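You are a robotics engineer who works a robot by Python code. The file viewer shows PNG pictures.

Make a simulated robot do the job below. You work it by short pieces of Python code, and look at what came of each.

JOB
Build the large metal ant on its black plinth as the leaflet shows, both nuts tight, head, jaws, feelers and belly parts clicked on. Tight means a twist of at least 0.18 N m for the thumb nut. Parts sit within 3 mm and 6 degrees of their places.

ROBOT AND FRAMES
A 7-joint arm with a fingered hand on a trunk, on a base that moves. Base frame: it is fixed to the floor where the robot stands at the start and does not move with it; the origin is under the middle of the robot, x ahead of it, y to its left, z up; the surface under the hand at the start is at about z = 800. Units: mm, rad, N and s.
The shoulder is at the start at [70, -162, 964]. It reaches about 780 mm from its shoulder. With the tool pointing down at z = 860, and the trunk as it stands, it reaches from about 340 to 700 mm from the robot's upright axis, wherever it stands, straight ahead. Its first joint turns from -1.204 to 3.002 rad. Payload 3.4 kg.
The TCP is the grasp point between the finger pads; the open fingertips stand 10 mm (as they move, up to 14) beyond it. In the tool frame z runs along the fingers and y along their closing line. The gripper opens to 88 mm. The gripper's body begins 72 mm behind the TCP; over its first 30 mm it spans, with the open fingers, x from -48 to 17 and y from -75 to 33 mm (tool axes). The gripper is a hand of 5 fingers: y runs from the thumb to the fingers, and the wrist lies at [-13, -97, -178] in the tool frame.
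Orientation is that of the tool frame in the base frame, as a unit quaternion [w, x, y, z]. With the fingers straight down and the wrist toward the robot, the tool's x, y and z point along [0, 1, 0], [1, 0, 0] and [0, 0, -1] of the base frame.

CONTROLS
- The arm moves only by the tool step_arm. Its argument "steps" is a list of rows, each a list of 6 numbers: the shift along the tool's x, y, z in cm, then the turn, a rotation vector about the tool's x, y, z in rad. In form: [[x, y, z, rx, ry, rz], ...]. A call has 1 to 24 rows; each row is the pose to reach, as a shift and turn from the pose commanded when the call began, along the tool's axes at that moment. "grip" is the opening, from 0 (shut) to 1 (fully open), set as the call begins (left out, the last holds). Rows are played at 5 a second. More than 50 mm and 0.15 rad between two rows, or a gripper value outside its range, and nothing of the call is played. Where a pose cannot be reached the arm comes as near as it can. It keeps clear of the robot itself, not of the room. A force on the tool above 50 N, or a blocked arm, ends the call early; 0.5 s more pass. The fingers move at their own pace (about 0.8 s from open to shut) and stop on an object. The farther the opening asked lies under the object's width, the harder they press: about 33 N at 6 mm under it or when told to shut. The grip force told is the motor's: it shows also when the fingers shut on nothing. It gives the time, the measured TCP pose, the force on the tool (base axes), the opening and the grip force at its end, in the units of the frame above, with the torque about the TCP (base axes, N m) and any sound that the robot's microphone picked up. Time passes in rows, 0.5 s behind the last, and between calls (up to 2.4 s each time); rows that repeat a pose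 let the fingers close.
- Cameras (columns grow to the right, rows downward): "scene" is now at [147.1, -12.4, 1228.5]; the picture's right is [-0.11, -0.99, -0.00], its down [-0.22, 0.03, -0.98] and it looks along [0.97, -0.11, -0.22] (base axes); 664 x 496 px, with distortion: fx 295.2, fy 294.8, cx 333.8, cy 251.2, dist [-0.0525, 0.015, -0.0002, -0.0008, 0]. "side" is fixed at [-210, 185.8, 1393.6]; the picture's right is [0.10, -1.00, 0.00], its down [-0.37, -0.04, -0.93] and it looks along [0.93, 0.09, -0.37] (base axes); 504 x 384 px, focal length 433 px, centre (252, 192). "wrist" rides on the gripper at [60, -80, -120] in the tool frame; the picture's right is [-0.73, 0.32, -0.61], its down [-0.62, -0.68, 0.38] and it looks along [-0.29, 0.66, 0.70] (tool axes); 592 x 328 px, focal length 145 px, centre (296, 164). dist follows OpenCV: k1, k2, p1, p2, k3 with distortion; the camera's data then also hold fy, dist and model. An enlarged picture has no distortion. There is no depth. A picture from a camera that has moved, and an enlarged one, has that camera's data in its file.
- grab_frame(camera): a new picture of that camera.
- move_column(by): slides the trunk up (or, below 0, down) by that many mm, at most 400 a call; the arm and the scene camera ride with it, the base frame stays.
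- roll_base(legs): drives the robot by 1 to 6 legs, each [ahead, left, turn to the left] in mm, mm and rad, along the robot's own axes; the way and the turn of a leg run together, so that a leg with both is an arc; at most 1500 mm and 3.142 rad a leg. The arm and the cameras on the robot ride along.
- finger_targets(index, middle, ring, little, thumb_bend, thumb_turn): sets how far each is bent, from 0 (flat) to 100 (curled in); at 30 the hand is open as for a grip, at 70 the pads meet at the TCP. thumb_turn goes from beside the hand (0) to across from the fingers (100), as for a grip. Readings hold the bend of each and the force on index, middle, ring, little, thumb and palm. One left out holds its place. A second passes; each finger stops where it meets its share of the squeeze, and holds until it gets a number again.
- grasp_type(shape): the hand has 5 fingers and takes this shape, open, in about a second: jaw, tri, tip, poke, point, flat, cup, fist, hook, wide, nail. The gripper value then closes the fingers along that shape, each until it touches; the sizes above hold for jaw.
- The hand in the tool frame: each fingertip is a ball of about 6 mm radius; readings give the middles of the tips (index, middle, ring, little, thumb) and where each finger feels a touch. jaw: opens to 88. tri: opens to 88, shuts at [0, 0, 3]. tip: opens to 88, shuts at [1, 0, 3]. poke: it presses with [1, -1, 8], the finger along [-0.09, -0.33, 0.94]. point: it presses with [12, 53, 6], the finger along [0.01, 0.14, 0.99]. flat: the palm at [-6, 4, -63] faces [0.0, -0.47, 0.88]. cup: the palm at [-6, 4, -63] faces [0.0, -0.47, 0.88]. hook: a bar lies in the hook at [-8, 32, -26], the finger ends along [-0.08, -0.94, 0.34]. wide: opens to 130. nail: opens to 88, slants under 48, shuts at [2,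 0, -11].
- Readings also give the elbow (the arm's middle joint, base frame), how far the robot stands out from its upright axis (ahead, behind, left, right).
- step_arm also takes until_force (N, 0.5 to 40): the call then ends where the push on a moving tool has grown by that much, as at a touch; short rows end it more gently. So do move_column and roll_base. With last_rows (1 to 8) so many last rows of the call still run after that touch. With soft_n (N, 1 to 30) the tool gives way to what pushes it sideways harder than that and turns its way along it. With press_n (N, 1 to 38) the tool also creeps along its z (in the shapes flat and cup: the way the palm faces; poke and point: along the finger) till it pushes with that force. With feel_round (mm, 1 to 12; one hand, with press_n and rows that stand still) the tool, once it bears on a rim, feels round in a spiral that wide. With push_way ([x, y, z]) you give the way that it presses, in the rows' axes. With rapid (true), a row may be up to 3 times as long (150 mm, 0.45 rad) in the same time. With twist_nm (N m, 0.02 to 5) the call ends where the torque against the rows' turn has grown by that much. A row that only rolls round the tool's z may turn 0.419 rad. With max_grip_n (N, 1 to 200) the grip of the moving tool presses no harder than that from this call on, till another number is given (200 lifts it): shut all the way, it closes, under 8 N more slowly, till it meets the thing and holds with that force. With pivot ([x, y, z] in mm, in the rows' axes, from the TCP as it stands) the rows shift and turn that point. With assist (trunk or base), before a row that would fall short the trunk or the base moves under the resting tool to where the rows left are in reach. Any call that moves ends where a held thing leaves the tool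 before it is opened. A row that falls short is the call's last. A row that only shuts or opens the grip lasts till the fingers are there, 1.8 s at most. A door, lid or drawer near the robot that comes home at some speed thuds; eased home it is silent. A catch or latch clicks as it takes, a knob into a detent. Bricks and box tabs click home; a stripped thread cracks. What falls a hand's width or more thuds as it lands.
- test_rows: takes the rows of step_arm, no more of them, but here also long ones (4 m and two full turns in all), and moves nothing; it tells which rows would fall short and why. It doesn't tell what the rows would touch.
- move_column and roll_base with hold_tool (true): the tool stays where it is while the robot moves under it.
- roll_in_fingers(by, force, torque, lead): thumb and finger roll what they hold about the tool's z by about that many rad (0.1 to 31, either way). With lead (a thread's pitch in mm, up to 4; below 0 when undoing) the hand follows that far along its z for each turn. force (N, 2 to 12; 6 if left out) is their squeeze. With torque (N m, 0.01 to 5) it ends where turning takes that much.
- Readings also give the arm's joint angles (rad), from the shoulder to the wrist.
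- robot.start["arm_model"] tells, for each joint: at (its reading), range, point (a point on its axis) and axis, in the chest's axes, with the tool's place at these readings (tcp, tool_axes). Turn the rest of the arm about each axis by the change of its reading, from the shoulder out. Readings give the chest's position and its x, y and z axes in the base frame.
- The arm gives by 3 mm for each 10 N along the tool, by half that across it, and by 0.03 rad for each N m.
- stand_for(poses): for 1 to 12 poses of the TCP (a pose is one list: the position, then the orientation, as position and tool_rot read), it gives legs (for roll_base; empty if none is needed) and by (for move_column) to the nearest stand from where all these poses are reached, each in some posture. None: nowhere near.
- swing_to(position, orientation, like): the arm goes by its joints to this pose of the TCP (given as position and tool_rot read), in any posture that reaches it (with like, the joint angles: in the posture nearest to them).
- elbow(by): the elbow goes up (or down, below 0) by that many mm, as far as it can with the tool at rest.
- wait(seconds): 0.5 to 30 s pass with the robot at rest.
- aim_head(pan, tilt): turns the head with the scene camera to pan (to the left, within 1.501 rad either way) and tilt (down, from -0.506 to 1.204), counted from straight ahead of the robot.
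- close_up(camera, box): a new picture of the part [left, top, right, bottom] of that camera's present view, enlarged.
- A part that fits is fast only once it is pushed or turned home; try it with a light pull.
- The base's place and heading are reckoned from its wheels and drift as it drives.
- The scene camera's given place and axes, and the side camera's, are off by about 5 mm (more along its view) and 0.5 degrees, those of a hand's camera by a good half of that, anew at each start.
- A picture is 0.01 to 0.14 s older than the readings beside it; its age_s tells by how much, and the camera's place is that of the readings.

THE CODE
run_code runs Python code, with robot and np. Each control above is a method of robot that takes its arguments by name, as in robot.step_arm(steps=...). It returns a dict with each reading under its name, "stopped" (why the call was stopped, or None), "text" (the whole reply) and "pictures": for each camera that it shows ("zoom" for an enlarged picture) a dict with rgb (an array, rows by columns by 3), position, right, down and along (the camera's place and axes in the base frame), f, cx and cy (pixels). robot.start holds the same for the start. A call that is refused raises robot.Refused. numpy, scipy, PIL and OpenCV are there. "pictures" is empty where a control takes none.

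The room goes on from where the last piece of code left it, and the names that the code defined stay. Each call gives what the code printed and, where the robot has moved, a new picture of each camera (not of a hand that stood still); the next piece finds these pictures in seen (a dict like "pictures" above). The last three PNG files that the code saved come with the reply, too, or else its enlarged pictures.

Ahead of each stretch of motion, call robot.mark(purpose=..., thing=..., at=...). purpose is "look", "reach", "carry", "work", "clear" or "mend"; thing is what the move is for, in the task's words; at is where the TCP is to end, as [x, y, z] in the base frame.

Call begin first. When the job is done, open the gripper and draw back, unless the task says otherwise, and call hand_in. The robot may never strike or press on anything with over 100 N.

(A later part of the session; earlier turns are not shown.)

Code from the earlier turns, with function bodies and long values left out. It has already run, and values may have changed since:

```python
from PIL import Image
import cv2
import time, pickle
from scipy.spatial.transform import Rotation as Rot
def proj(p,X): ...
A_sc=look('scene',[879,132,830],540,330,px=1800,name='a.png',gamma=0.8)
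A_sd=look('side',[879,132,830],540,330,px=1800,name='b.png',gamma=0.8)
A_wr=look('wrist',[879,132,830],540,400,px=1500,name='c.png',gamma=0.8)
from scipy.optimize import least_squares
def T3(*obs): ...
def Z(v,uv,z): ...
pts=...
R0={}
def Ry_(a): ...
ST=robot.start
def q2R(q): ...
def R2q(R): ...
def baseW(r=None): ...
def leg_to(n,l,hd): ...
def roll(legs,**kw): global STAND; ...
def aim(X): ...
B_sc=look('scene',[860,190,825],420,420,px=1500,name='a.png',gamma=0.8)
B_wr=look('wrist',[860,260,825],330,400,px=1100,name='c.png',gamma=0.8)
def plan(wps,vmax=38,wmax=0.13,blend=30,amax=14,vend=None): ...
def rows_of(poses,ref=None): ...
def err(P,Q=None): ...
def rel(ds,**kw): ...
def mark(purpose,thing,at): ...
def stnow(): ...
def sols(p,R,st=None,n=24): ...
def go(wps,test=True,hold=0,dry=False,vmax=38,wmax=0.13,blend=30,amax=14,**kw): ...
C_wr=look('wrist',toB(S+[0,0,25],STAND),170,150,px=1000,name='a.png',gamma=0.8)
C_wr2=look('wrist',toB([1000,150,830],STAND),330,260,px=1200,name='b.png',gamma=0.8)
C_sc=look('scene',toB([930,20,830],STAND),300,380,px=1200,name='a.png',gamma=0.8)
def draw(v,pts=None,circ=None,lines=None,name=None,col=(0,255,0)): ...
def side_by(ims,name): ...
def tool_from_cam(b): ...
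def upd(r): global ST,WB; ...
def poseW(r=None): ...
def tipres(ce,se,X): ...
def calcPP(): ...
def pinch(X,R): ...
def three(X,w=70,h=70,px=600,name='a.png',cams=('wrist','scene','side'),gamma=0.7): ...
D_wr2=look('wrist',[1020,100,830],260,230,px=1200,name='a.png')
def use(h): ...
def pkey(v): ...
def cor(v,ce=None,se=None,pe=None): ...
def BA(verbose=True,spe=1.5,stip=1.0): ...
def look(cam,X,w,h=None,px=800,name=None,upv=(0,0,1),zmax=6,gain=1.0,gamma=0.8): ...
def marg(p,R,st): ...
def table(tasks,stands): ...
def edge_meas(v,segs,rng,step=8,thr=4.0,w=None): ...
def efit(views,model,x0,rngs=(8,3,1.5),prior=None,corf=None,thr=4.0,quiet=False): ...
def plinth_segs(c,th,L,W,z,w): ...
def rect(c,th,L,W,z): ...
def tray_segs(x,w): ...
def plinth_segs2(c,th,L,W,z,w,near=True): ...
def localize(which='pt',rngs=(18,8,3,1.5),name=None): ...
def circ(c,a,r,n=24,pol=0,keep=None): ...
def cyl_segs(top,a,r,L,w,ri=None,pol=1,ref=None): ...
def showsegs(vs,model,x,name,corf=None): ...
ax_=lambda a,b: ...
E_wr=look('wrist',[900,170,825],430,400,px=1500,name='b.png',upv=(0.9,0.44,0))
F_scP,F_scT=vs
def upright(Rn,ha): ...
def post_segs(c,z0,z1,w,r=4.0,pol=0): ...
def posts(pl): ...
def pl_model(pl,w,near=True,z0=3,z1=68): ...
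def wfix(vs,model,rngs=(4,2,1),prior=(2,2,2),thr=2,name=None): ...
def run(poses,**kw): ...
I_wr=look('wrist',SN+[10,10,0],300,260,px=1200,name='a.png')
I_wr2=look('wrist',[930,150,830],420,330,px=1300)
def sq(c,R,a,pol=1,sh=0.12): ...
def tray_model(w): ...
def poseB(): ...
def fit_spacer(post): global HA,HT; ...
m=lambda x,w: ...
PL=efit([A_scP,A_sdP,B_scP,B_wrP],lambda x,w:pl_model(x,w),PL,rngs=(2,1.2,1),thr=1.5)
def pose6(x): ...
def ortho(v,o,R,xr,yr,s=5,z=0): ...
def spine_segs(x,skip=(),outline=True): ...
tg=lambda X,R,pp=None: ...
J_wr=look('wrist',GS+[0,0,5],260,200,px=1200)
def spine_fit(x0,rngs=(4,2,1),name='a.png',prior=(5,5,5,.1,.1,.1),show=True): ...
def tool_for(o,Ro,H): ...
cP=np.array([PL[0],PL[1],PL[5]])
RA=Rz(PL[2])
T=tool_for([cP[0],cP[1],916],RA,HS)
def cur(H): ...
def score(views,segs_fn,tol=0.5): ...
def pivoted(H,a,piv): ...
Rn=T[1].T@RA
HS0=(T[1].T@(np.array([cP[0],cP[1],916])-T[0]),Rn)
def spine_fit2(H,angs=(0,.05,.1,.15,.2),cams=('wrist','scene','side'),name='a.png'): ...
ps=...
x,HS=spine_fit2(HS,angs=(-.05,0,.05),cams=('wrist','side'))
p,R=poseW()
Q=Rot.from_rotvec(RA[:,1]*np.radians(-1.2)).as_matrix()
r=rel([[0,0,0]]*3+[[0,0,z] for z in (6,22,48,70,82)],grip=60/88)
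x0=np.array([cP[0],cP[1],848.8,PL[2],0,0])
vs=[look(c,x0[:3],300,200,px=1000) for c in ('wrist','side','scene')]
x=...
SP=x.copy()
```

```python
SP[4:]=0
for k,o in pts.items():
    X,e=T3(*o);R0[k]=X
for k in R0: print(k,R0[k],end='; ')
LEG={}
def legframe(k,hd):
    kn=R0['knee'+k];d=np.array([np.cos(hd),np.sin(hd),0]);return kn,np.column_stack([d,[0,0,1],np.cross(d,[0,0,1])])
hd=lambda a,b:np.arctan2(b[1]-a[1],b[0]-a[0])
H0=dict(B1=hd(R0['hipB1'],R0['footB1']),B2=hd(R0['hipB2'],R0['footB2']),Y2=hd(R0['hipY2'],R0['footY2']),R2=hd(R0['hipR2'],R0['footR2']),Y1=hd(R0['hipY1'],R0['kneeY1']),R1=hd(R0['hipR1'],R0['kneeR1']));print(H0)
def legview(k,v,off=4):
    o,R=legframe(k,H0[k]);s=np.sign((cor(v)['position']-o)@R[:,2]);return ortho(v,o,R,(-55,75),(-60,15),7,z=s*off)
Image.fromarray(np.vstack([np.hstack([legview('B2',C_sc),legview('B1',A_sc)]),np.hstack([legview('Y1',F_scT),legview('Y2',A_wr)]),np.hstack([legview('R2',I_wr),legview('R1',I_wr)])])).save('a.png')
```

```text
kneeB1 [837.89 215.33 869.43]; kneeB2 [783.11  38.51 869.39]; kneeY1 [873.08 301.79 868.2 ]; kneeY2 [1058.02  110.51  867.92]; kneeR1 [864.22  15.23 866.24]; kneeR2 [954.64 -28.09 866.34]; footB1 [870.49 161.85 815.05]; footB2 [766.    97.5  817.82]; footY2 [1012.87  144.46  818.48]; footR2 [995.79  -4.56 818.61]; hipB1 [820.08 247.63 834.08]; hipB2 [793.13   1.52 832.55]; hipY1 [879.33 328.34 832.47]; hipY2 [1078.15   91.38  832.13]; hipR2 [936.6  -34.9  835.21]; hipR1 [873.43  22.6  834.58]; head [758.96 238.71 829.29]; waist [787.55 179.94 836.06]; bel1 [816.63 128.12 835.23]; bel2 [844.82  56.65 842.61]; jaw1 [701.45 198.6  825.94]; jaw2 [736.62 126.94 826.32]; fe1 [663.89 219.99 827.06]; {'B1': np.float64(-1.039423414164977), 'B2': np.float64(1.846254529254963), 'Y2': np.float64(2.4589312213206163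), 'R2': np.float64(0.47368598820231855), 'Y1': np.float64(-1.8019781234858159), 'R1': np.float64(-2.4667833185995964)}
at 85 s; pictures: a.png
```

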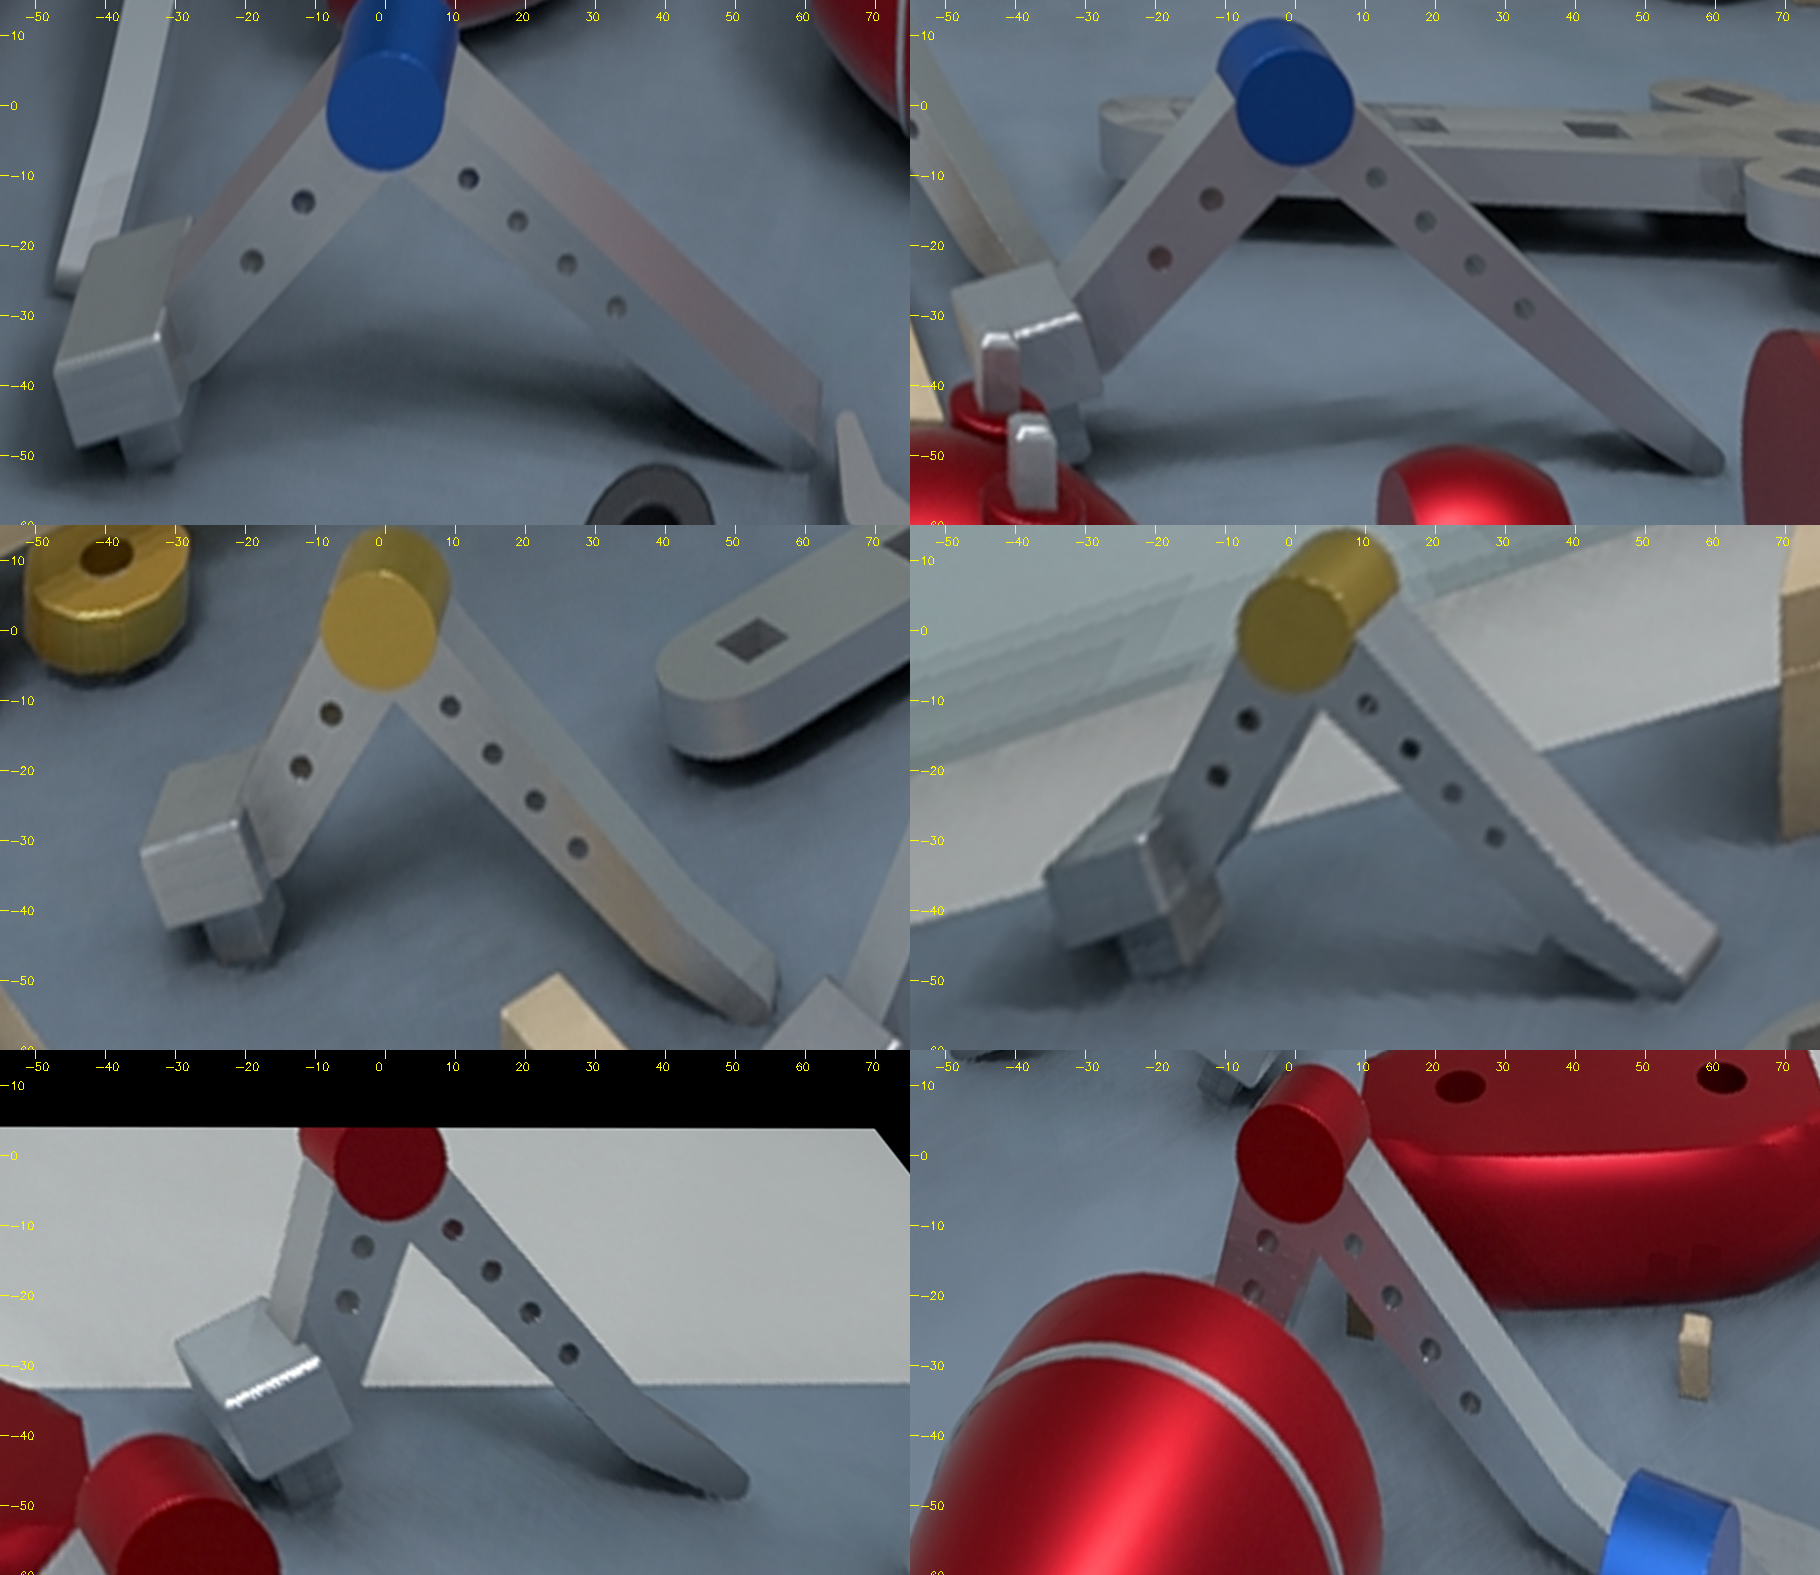

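```python
def box_segs(o,R,c,h,w,sil=True,pol=0,sh=0.12,only=None):
    out=[];C=o+R@np.array(c,float);d=R.T@(w['position']-C);h=np.array(h,float)
    for a in range(3):
        if only is not None and a not in only: continue
        b,e=[i for i in range(3) if i!=a]
        for sb in (1,-1):
            for se in (1,-1):
                nv=int(sb*d[b]>h[b])+int(se*d[e]>h[e])
                if nv==0 or (sil and nv==2): continue
                m=np.zeros(3);m[b]=sb*h[b];m[e]=se*h[e];t=np.zeros(3);t[a]=h[a]*(1-2*sh)
                out.append((C+R@(m-t),C+R@(m+t),pol))
    return out
def leg_segs(x,g,w,peg=True):
    """g: kx,kz, 10 outline points, 6 holes, block half x, half y, height"""
    o,R=pose6(x);f=lambda a,y,b:o+R@np.array([a,y,b]);cam=R.T@(w['position']-o);s=1 if cam[1]>0 else -1
    k=g[:2];P=g[2:22].reshape(10,2);Hh=g[22:34].reshape(6,2);out=[];K0=g[37:40] if len(g)>37 else (8.3,5,4)
    if 'vis' not in w: w['vis']={}
    c0=w['vis'].setdefault(id(w),cam) if False else cam
    for i,j,up_ in [(0,1,1),(2,3,-1),(4,5,1),(5,6,1),(7,8,-1),(8,9,-1)]:
        a,b=P[i],P[j];t=b-a;n=np.array([-t[1],t[0]])*up_;a,b=a+t*.06,b-t*.06
        out.append((f(a[0],s*K0[2],a[1]),f(b[0],s*K0[2],b[1]),0))
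        vis=(cam[[0,2]]-a)@n>0
        out.append((f(a[0],-s*K0[2],a[1]),f(b[0],-s*K0[2],b[1]),0) if vis else (o,o,0))
    for h in Hh:
        Q=[f(h[0]+1.5*np.cos(t),s*K0[2],h[1]+1.5*np.sin(t)) for t in np.linspace(0,2*np.pi,5)];out+=[(Q[i],Q[i+1],0) for i in range(4)] if False else []
    Q=[f(k[0]+K0[0]*np.cos(t),s*K0[1],k[1]+K0[0]*np.sin(t)) for t in np.linspace(0,2*np.pi,21)];out+=[(Q[i],Q[i+1],0) for i in range(20)]
    a0=np.arctan2(cam[2]-k[1],cam[0]-k[0]);ts=np.linspace(a0-1.45,a0+1.45,11)
    Q=[f(k[0]+K0[0]*np.cos(t),-s*K0[1],k[1]+K0[0]*np.sin(t)) for t in ts];out+=[(Q[i],Q[i+1],0) for i in range(10)]
    for t in (a0-1.52,a0+1.52): out.append((f(k[0]+K0[0]*np.cos(t),-4,k[1]+K0[0]*np.sin(t)),f(k[0]+K0[0]*np.cos(t),4,k[1]+K0[0]*np.sin(t)),0))
    pad=lambda L,n:L+[(o,o,0)]*(n-len(L))
    out+=pad(box_segs(o,R,(0,0,g[36]/2),(g[34],g[35],g[36]/2),w,sil=False),9)
    if peg: out+=pad(box_segs(o,R,(0,0,-4.5),(4,4,2.2),w,sil=False,only=[2]),3)
    return out
def mk(px,org,pitch,kx):
    P=(np.array(px,float)-org)/7*[1,-1];c,s=np.cos(np.radians(pitch)),np.sin(np.radians(pitch))
    return np.concatenate([[kx,31],(P@np.array([[c,-s],[s,c]])+[kx,31]).ravel(),np.zeros(12),[7.8,7.8,12]])
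LG={'B':mk([(166,306),(325,118),(195,380),(380,178),(445,118),(745,412),(808,458),(398,175),(700,422),(790,468)],(385,105),15.5,45.5),
    'Y':mk([(1158,815),(1236,660),(1222,865),(1312,705),(1352,660),(1600,905),(1685,965),(1325,712),(1575,945),(1665,990)],(1295,630),19,36),
    'R':mk([(298,1340),(335,1200),(362,1380),(408,1248),(446,1195),(655,1415),(742,1470),(415,1245),(635,1462),(730,1497)],(385+3,1155),26,29.6)}
for c in LG: print(c,LG[c][2:22].reshape(10,2).round(1).tolist())
PIT=dict(B=15.5,Y=19,R=26);LP={}
H0['Y1']=-1.72;H0['R1']=-2.55
for k in ['B1','B2','Y1','Y2','R1','R2']:
    e=[H0[k],-np.radians(PIT[k[0]]),0];R=Rot.from_euler('ZYX',e).as_matrix();LP[k]=np.concatenate([R0['knee'+k]-R@[LG[k[0]][0],0,31],e])
LV_=dict(B1=[A_sc,A_wr,B_sc,B_wr,F_scT,I_wr2,E_wr],B2=[A_sc,A_sd,A_wr,C_sc,B_sc,I_wr],Y1=[A_sc,A_sd,B_sc,B_wr,F_scT,E_wr],Y2=[A_sc,A_wr,C_sc,C_wr2,D_wr2,E_wr,I_wr2],R1=[A_sc,A_sd,A_wr,C_sc,I_wr,I_wr2],R2=[A_sc,A_sd,A_wr,C_sc,I_wr,I_wr2])
def crop_show(vs,segf,X,size,name=None,px=400):
    ims=[]
    for v in vs:
        w=cor(v);c=proj(w,X)[0];s=px/(size*v['f']/np.linalg.norm(X-w['position']));M=np.array([[s,0,px/2-s*c[0]],[0,s,px/2-s*c[1]]])
        im=cv2.warpAffine(v['rgb'],M,(px,px),flags=cv2.INTER_CUBIC)
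        for sg in segf(w):
            if np.linalg.norm(sg[0]-sg[1])>0: cv2.polylines(im,[np.round((proj(w,[sg[0],sg[1]])*s+M[:,2])*16).astype(np.int32)],False,(0,255,0),1,cv2.LINE_AA,4)
        ims.append(im)
    if name: side_by(ims,name)
    return np.hstack(ims)
t0=time.time()
for k in LP:
    LP[k]=efit(LV_[k],lambda x,w:leg_segs(x,LG[k[0]],w),LP[k],rngs=(3,2,1),prior=(3,3,3,.1,.1,.02));print(k,LP[k][:3],np.degrees(LP[k][3:]))
print(time.time()-t0)
rows=[crop_show([LV_[k][i] for i in (0,2,3,4,5)],lambda w:leg_segs(LP[k],LG[k[0]],w),R0['knee'+k]-[0,0,25],105,px=370) for k in ('B2','Y1','R1','R2')]
Image.fromarray(np.vstack(rows)).save('a.png')
```

```text
B [[7.7, 11.7], [36.7, 31.5], [8.8, 0.4], [42.0, 21.1], [53.3, 26.9], [83.3, -25.0], [90.3, -33.7], [44.6, 20.9], [76.8, -24.7], [87.4, -34.4]]
Y [[8.9, 12.4], [26.6, 29.7], [15.2, 2.7], [34.8, 20.1], [42.3, 24.3], [64.4, -20.3], [73.1, -32.4], [36.2, 18.5], [59.2, -24.6], [69.2, -34.8]]
R [[6.5, 12.9], [20.0, 28.5], [12.2, 3.7], [26.3, 17.8], [34.5, 22.2], [47.6, -19.1], [55.3, -31.6], [27.4, 17.8], [42.1, -23.9], [52.1, -34.3]]
efit n 1002 median 0.22 inliers 0.73
B1 [820.91 246.24 826.89] [-60.05 -15.9   -0.05]
efit n 759 median 0.17 inliers 0.76
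B2 [792.95   4.51 826.51] [105.06 -15.69   0.04]
efit n 669 median 0.24 inliers 0.76
Y1 [881.23 326.49 828.1 ] [-106.69  -16.72    0.24]
efit n 936 median 0.27 inliers 0.76
Y2 [1076.44   96.82  826.27] [142.81 -19.9    0.2 ]
efit n 728 median 0.32 inliers 0.70
R1 [875.93  21.05 825.52] [-154.25  -24.86    0.77]
efit n 694 median 0.26 inliers 0.75
R2 [943.26 -34.01 825.03] [ 26.08 -26.45  -1.04]
48.258357763290405
at 85 s; pictures: a.png
```

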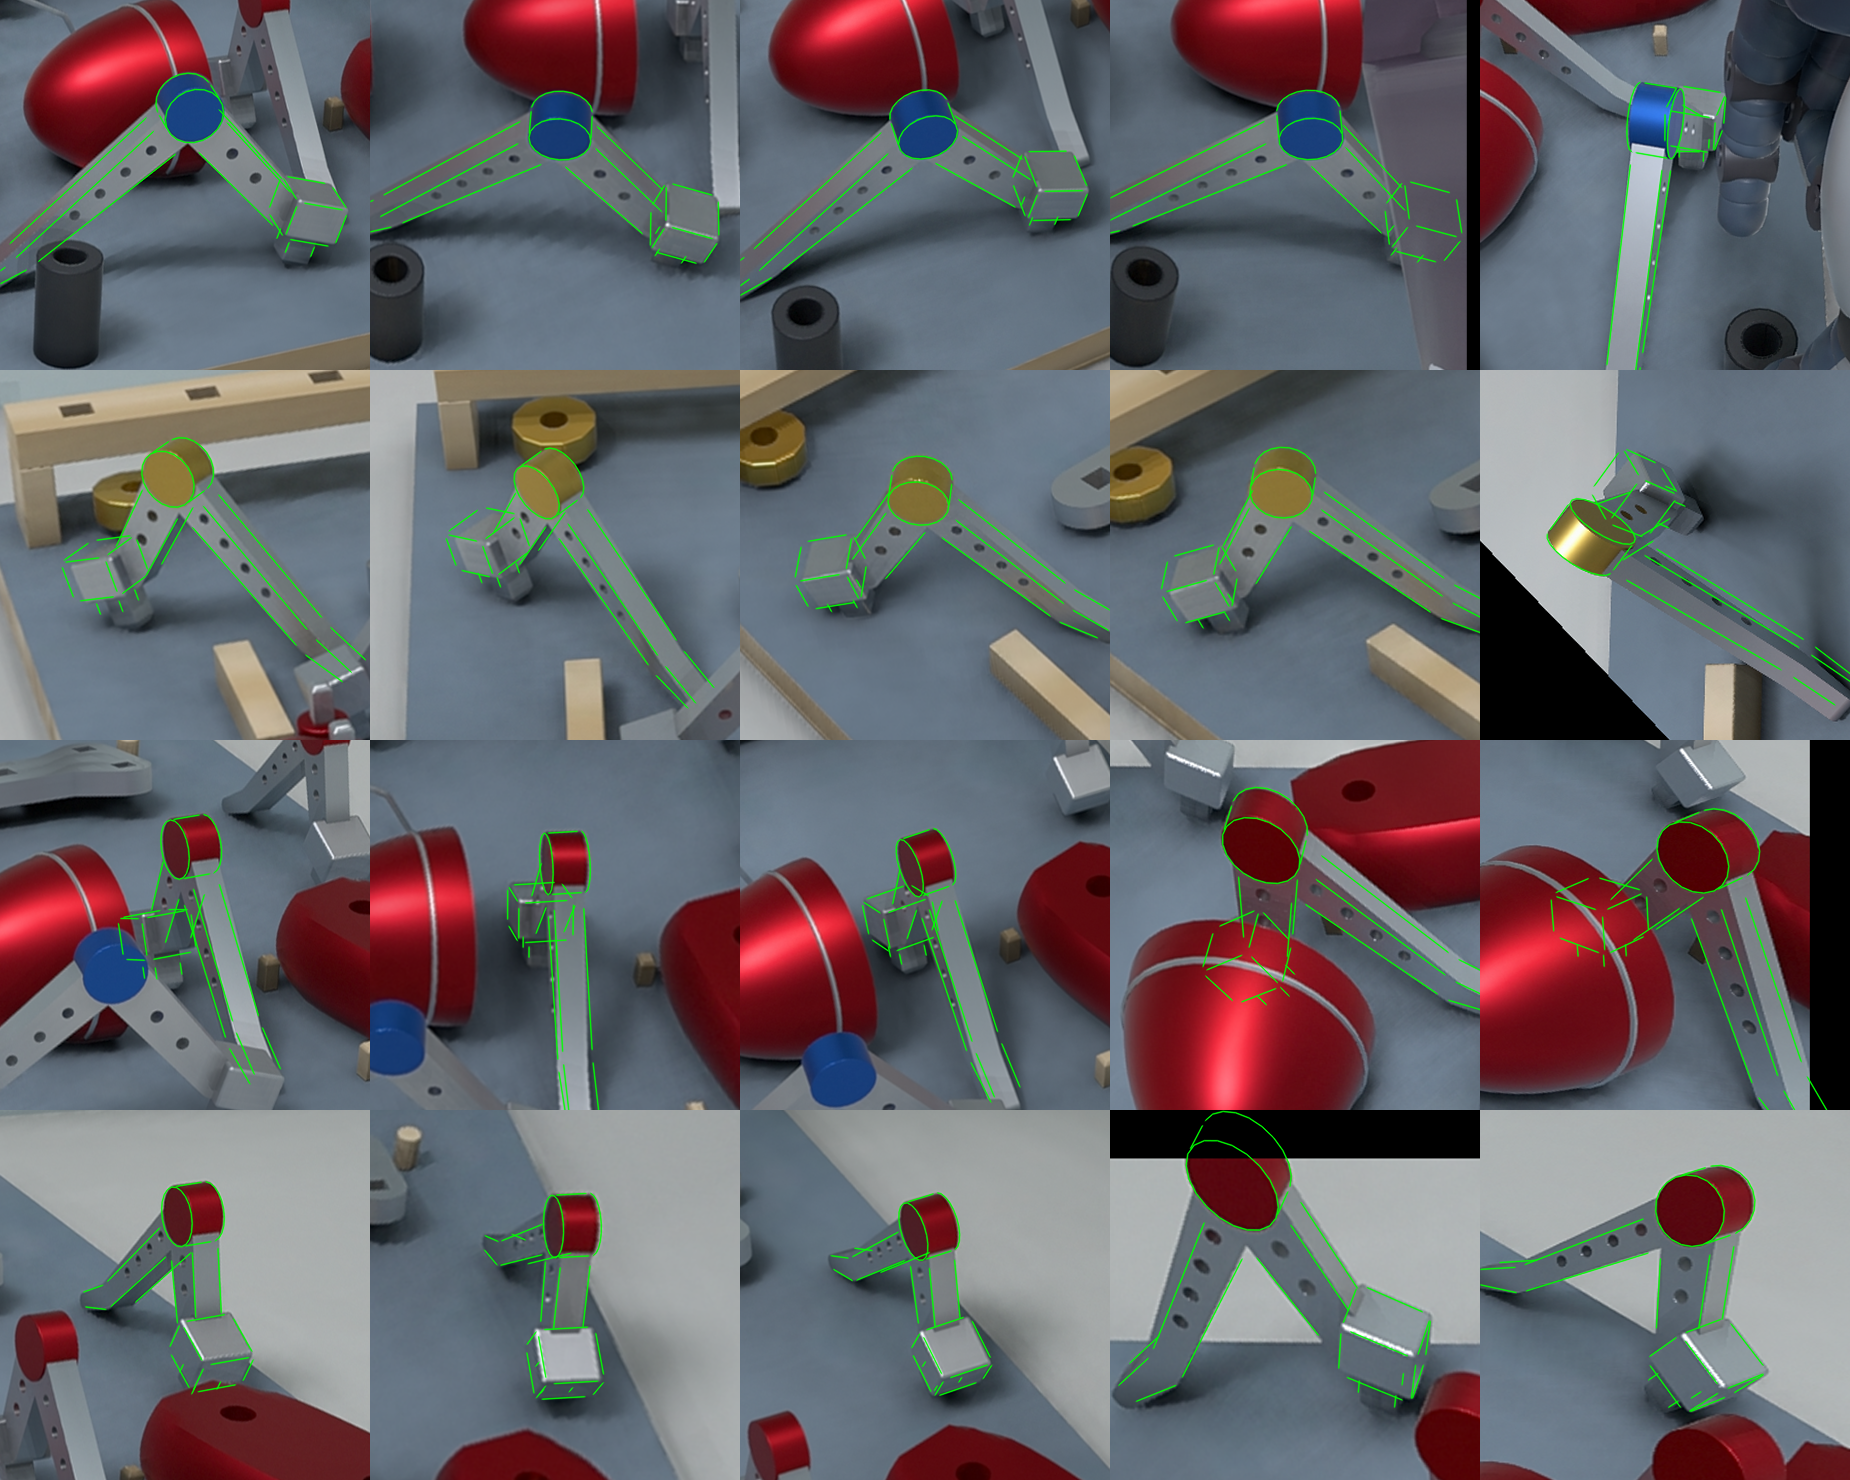

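```python
def camR(p):
    if '_R' in p and p['_R'][0] is p['right']: return p['_R'][1]
    M=np.array([p['right'],p['down'],p['along']],float);U,S_,Vt=np.linalg.svd(M);R=U@Vt;p['_R']=(p['right'],R);return R
def to_segs(o,R,A): 
    W=A@R.T+o;return [(a,b,0) for a,b in W]
def box_loc(c,h,cam,only=(0,1,2),n=9,sil=False,sh=0.12):
    out=[];d=cam-c
    for a in only:
        b,e=[i for i in range(3) if i!=a]
        for sb in (1,-1):
            for se in (1,-1):
                nv=int(sb*d[b]>h[b])+int(se*d[e]>h[e])
                if nv==0 or (sil and nv==2): continue
                m=np.array(c,float);m[b]+=sb*h[b];m[e]+=se*h[e];t=np.zeros(3);t[a]=h[a]*(1-2*sh);out.append((m-t,m+t))
    return out
def leg_loc(g,cam,peg=True):
    s=1 if cam[1]>0 else -1;k=g[:2];P=g[2:22].reshape(10,2);out=[];hb=g[22:25];rk=g[25]
    for i,j,up_ in [(0,1,1),(2,3,-1),(4,5,1),(5,6,1),(7,8,-1),(8,9,-1)]:
        a,b=P[i],P[j];t=b-a;a,b=a+t*.06,b-t*.06
        out.append(((a[0],s*4,a[1]),(b[0],s*4,b[1])))
        a0,b0=LG0[0][2:22].reshape(10,2)[[i,j]];t=b0-a0
        if (cam[[0,2]]-a0)@(np.array([-t[1],t[0]])*up_)>0: out.append(((a[0],-s*4,a[1]),(b[0],-s*4,b[1])))
    t=np.linspace(0,2*np.pi,21);Q=np.column_stack([k[0]+rk*np.cos(t),t*0+5*s,k[1]+rk*np.sin(t)]);out+=list(zip(Q[:-1],Q[1:]))
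    a0=np.arctan2(cam[2]-31,cam[0]-k[0]);t=np.linspace(a0-1.45,a0+1.45,11);Q=np.column_stack([k[0]+rk*np.cos(t),t*0-5*s,k[1]+rk*np.sin(t)]);out+=list(zip(Q[:-1],Q[1:]))
    for t in (a0-1.52,a0+1.52): out.append(((k[0]+rk*np.cos(t),-4,k[1]+rk*np.sin(t)),(k[0]+rk*np.cos(t),4,k[1]+rk*np.sin(t))))
    out+=box_loc(np.array([0,0,hb[2]/2]),[hb[0],hb[1],hb[2]/2],cam)
    if peg: out+=box_loc(np.array([0,0,-4.2]),[4,4,2.0],cam,only=(2,))
    return np.array(out,float)
def leg_segs(x,g,w,xv=None,peg=True):
    """xv: pose that decides what is visible"""
    o,R=pose6(x);ov,Rv=pose6(xv) if xv is not None else (o,R);return to_segs(o,R,leg_loc(g,Rv.T@(w['position']-ov),peg))
for c in LG: LG[c]=np.concatenate([LG[c][:22],[7.8,7.8,12,8.3]])
fY1=Z(E_wr,(494,722),818);fR1=Z(A_wr,(1073,826),818)
H0['Y1']=hd(R0['kneeY1'],fY1);H0['R1']=hd(R0['kneeR1'],fR1);H0['Y2']=LP['Y2'][3];print(H0,fY1,fR1)
def efit2(pairs,x0,rngs,prior,thr=4.0,quiet=False):
    """pairs: (view, fn(x,w,x_vis)->segs)"""
    x=np.array(x0,float);x0=x.copy()
    for rg in rngs:
        ms=[];xv=x.copy()
        for v,fn in pairs:
            w=cor(v);sg=fn(x,w,xv);sc_=v['f']/np.linalg.norm(np.mean([s[0] for s in sg],0)-w['position']);m=edge_meas(v,sg,max(2,rg*sc_),thr=thr,w=w)
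            if m: ms.append((fn,w,np.array([a[0] for a in m]),np.array([a[1] for a in m])[:,None],np.array([a[2] for a in m]),np.array([a[3] for a in m]),sc_))
        def res(x,pr=True):
            out=[]
            for fn,w,si,t,uv,nr,sc_ in ms:
                sg=fn(x,w,xv);A=np.array([s[0] for s in sg])[si];B=np.array([s[1] for s in sg])[si];out.append(((proj(w,A*(1-t)+B*t)-uv)*nr).sum(1)/sc_)
            if pr: out.append((x-x0)/np.array(prior)*0.2)
            return np.concatenate(out)
        x=least_squares(res,x,loss='cauchy',f_scale=max(0.2,rg/4),x_scale=np.array(prior,float),max_nfev=12).x
    e=res(x,False)
    if not quiet: print('efit n',len(e),'median %.2f'%np.median(np.abs(e)),'inliers %.2f'%(np.abs(e)<0.5).mean())
    return x
LV_['B1'].append(J_wr);LV_['Y2'].append(C_wr)
t0=time.time()
for c in 'RYB':
    LG0=[LG[c].copy()];ks=[c+'1',c+'2'];xs=[]
    for k in ks:
        e=[H0[k],-np.radians(PIT[c]),0];R=Rot.from_euler('ZYX',e).as_matrix();xs.append(np.concatenate([R0['knee'+k]-R@[LG[c][0],0,31],e]))
    def mkfn(i): return lambda x,w,xv: leg_segs(np.concatenate([x[6*i:6*i+4],[x[4],x[6*i+5]]]),x[12:],w,np.concatenate([xv[6*i:6*i+4],[xv[4],0]]))
    pairs=[(v,mkfn(i)) for i,k in enumerate(ks) for v in LV_[k]]
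    x=efit2(pairs,np.concatenate(xs+[LG[c]]),(1.5,1.2,0.8,0.6),[2,2,2,.03,.03,.003]*2+[1,1]+[.5]*20+[.3,.3,.5,.2])
    LG[c]=x[12:];LP[ks[0]]=x[:6].copy();LP[ks[1]]=x[6:12].copy();LP[ks[1]][4]=x[4]
    print(c,LG[c][:2],LG[c][22:],[(LP[k][:3],np.degrees(LP[k][3:])) for k in ks],time.time()-t0)
def lsegs(k): 
    def f(w):
        global LG0;LG0=[LG[k[0]]];return leg_segs(LP[k],LG[k[0]],w)
    return f
rows=[crop_show([LV_[k][i] for i in idx],lsegs(k),LP[k][:3]+[0,0,12],70,px=370) for k,idx in (('B1',(0,2,3,4,5)),('Y1',(0,2,3,4,5)),('Y2',(0,2,3,4,7)),('R2',(0,2,3,4,5)))]
Image.fromarray(np.vstack(rows)).save('a.png')
```

```text
{'B1': np.float64(-1.039423414164977), 'B2': np.float64(1.846254529254963), 'Y2': np.float64(2.492502689661893), 'R2': np.float64(0.47368598820231855), 'Y1': np.float64(-1.8992042568021394), 'R1': np.float64(-2.719142983260198)} [854.94 248.55 818.  ] [814.98  -6.9  818.  ]
efit n 1511 median 0.13 inliers 0.93
R [28.28 30.77] [ 7.78  7.88 11.14  8.27] [(array([876.47,  21.19, 826.74]), array([-156.15,  -22.51,   -0.16])), (array([941.4 , -33.74, 826.5 ]), array([ 23.73, -22.51,   0.17]))] 20.659848928451538
efit n 1925 median 0.10 inliers 0.94
Y [35.04 30.67] [ 7.84  7.82 11.33  8.27] [(array([881.6 , 323.76, 827.79]), array([-109.77,  -18.91,   -0.06])), (array([1076.18,   96.67,  827.34]), array([142.34, -18.91,   0.18]))] 48.29571795463562
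efit n 1910 median 0.10 inliers 0.95
B [45.74 29.92] [ 7.77  7.71 11.36  8.35] [(array([820.75, 246.43, 827.51]), array([-59.94, -16.31,  -0.05])), (array([792.81,   4.37, 827.26]), array([105.25, -16.31,   0.28]))] 74.71884536743164
at 85 s; pictures: a.png
```

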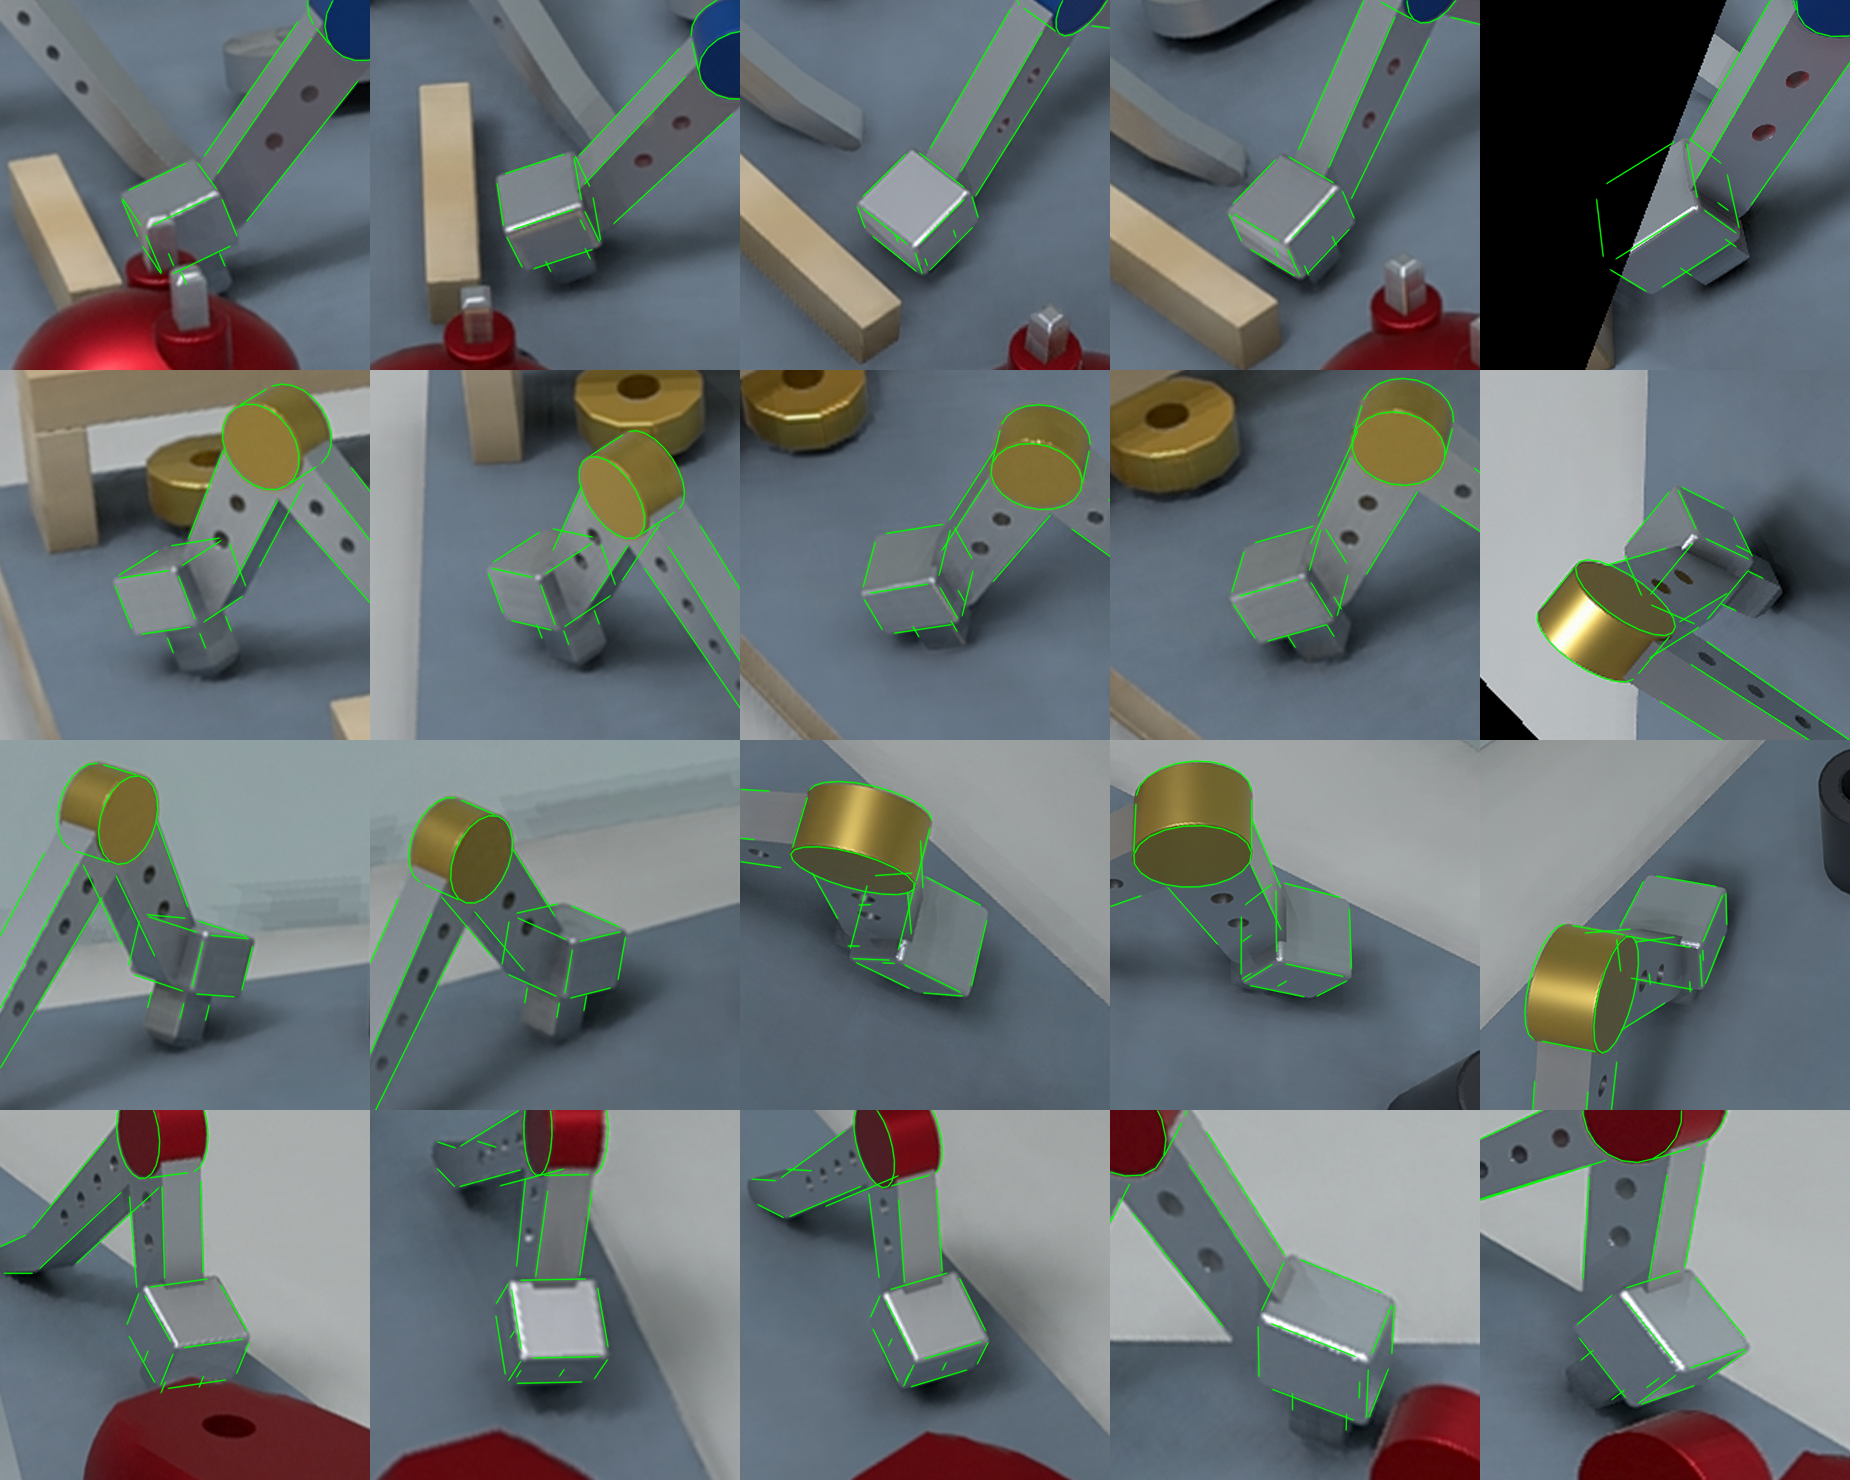

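```python
p,R=poseW();print(ST['fingertips'])
hs=look('side',p+R@[-10,-20,-70],260,240,px=900,gamma=0.6)
def hand_caps(gap):
    """capsules (a,b,r) of the tip shape; gap = distance between tip middles"""
    h=gap/2;k=np.clip((h-8)/40,0,1);A=np.array
    ix=[A([0.5,h,3.2]),A([2,h+11-5*k,-11-2*k]),A([5,h+21-19*k,-30-3*k]),A([8,27,-68])]
    th=[A([0,-h,3.0]),A([0,-h-11+8*k,-13-3*k]),A([0,-h-19+22*k,-40-2*k]),A([0,-42,-80])]
    c=[(ix[0],ix[1],6.5),(ix[1],ix[2],8.5),(ix[2],ix[3],9.5),(th[0],th[1],7.5),(th[1],th[2],9),(th[2],th[3],14)]
    for t,d,pp,m in [((-7,-3,-42),(-8,12,-29),(-9,31,-36),(-8,27,-72)),((-21,-6,-49),(-23,8,-35),(-25,28,-39),(-24,25,-72)),((-30,-7,-54),(-35,5,-42),(-40,22,-43),(-40,20,-68))]:
        c+=[(A(t),A(d),7.5),(A(d),A(pp),8.5),(A(pp),A(m),9)]
    for x_ in (3,-15,-34): c.append((A([x_,18,-76]),A([x_*0.7-3,-45,-110]),15))
    c+=[(A([-13,-60,-128]),A([-13,-97,-178]),44),(A([65,-90,-131]),A([65,-90,-131.1]),24),(A([60,-90,-135]),A([0,-75,-140]),10)]
    return c
def cap_pts(caps,step=5):
    P=[];Rr=[]
    for a,b,r_ in caps:
        n=max(2,int(np.linalg.norm(b-a)/step)+1);P.append(np.linspace(a,b,n));Rr+=[r_]*n
    return np.vstack(P).astype(float),np.array(Rr)
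ft=np.array(ST['fingertips']);P_,r_=cap_pts(hand_caps(ft[0,1]-ft[4,1]),9)
hw=look('wrist',p+R@[0,0,-25],190,190,px=830,gamma=0.6)
side_by([draw(hs,circ=[(p+R@a,b) for a,b in zip(P_,r_)]),draw(hw,circ=[(p+R@a,b) for a,b in zip(P_,r_) if a[2]>-85 and a[1]>-50])],'a.png')
```

```text
[[0.4, 35.3, 4.0], [-6.8, -3.6, -39.4], [-20.8, -5.5, -46.9], [-30.9, -6.6, -51.9], [-0.1, -37.7, 1.8]]
at 85 s; pictures: a.png
```

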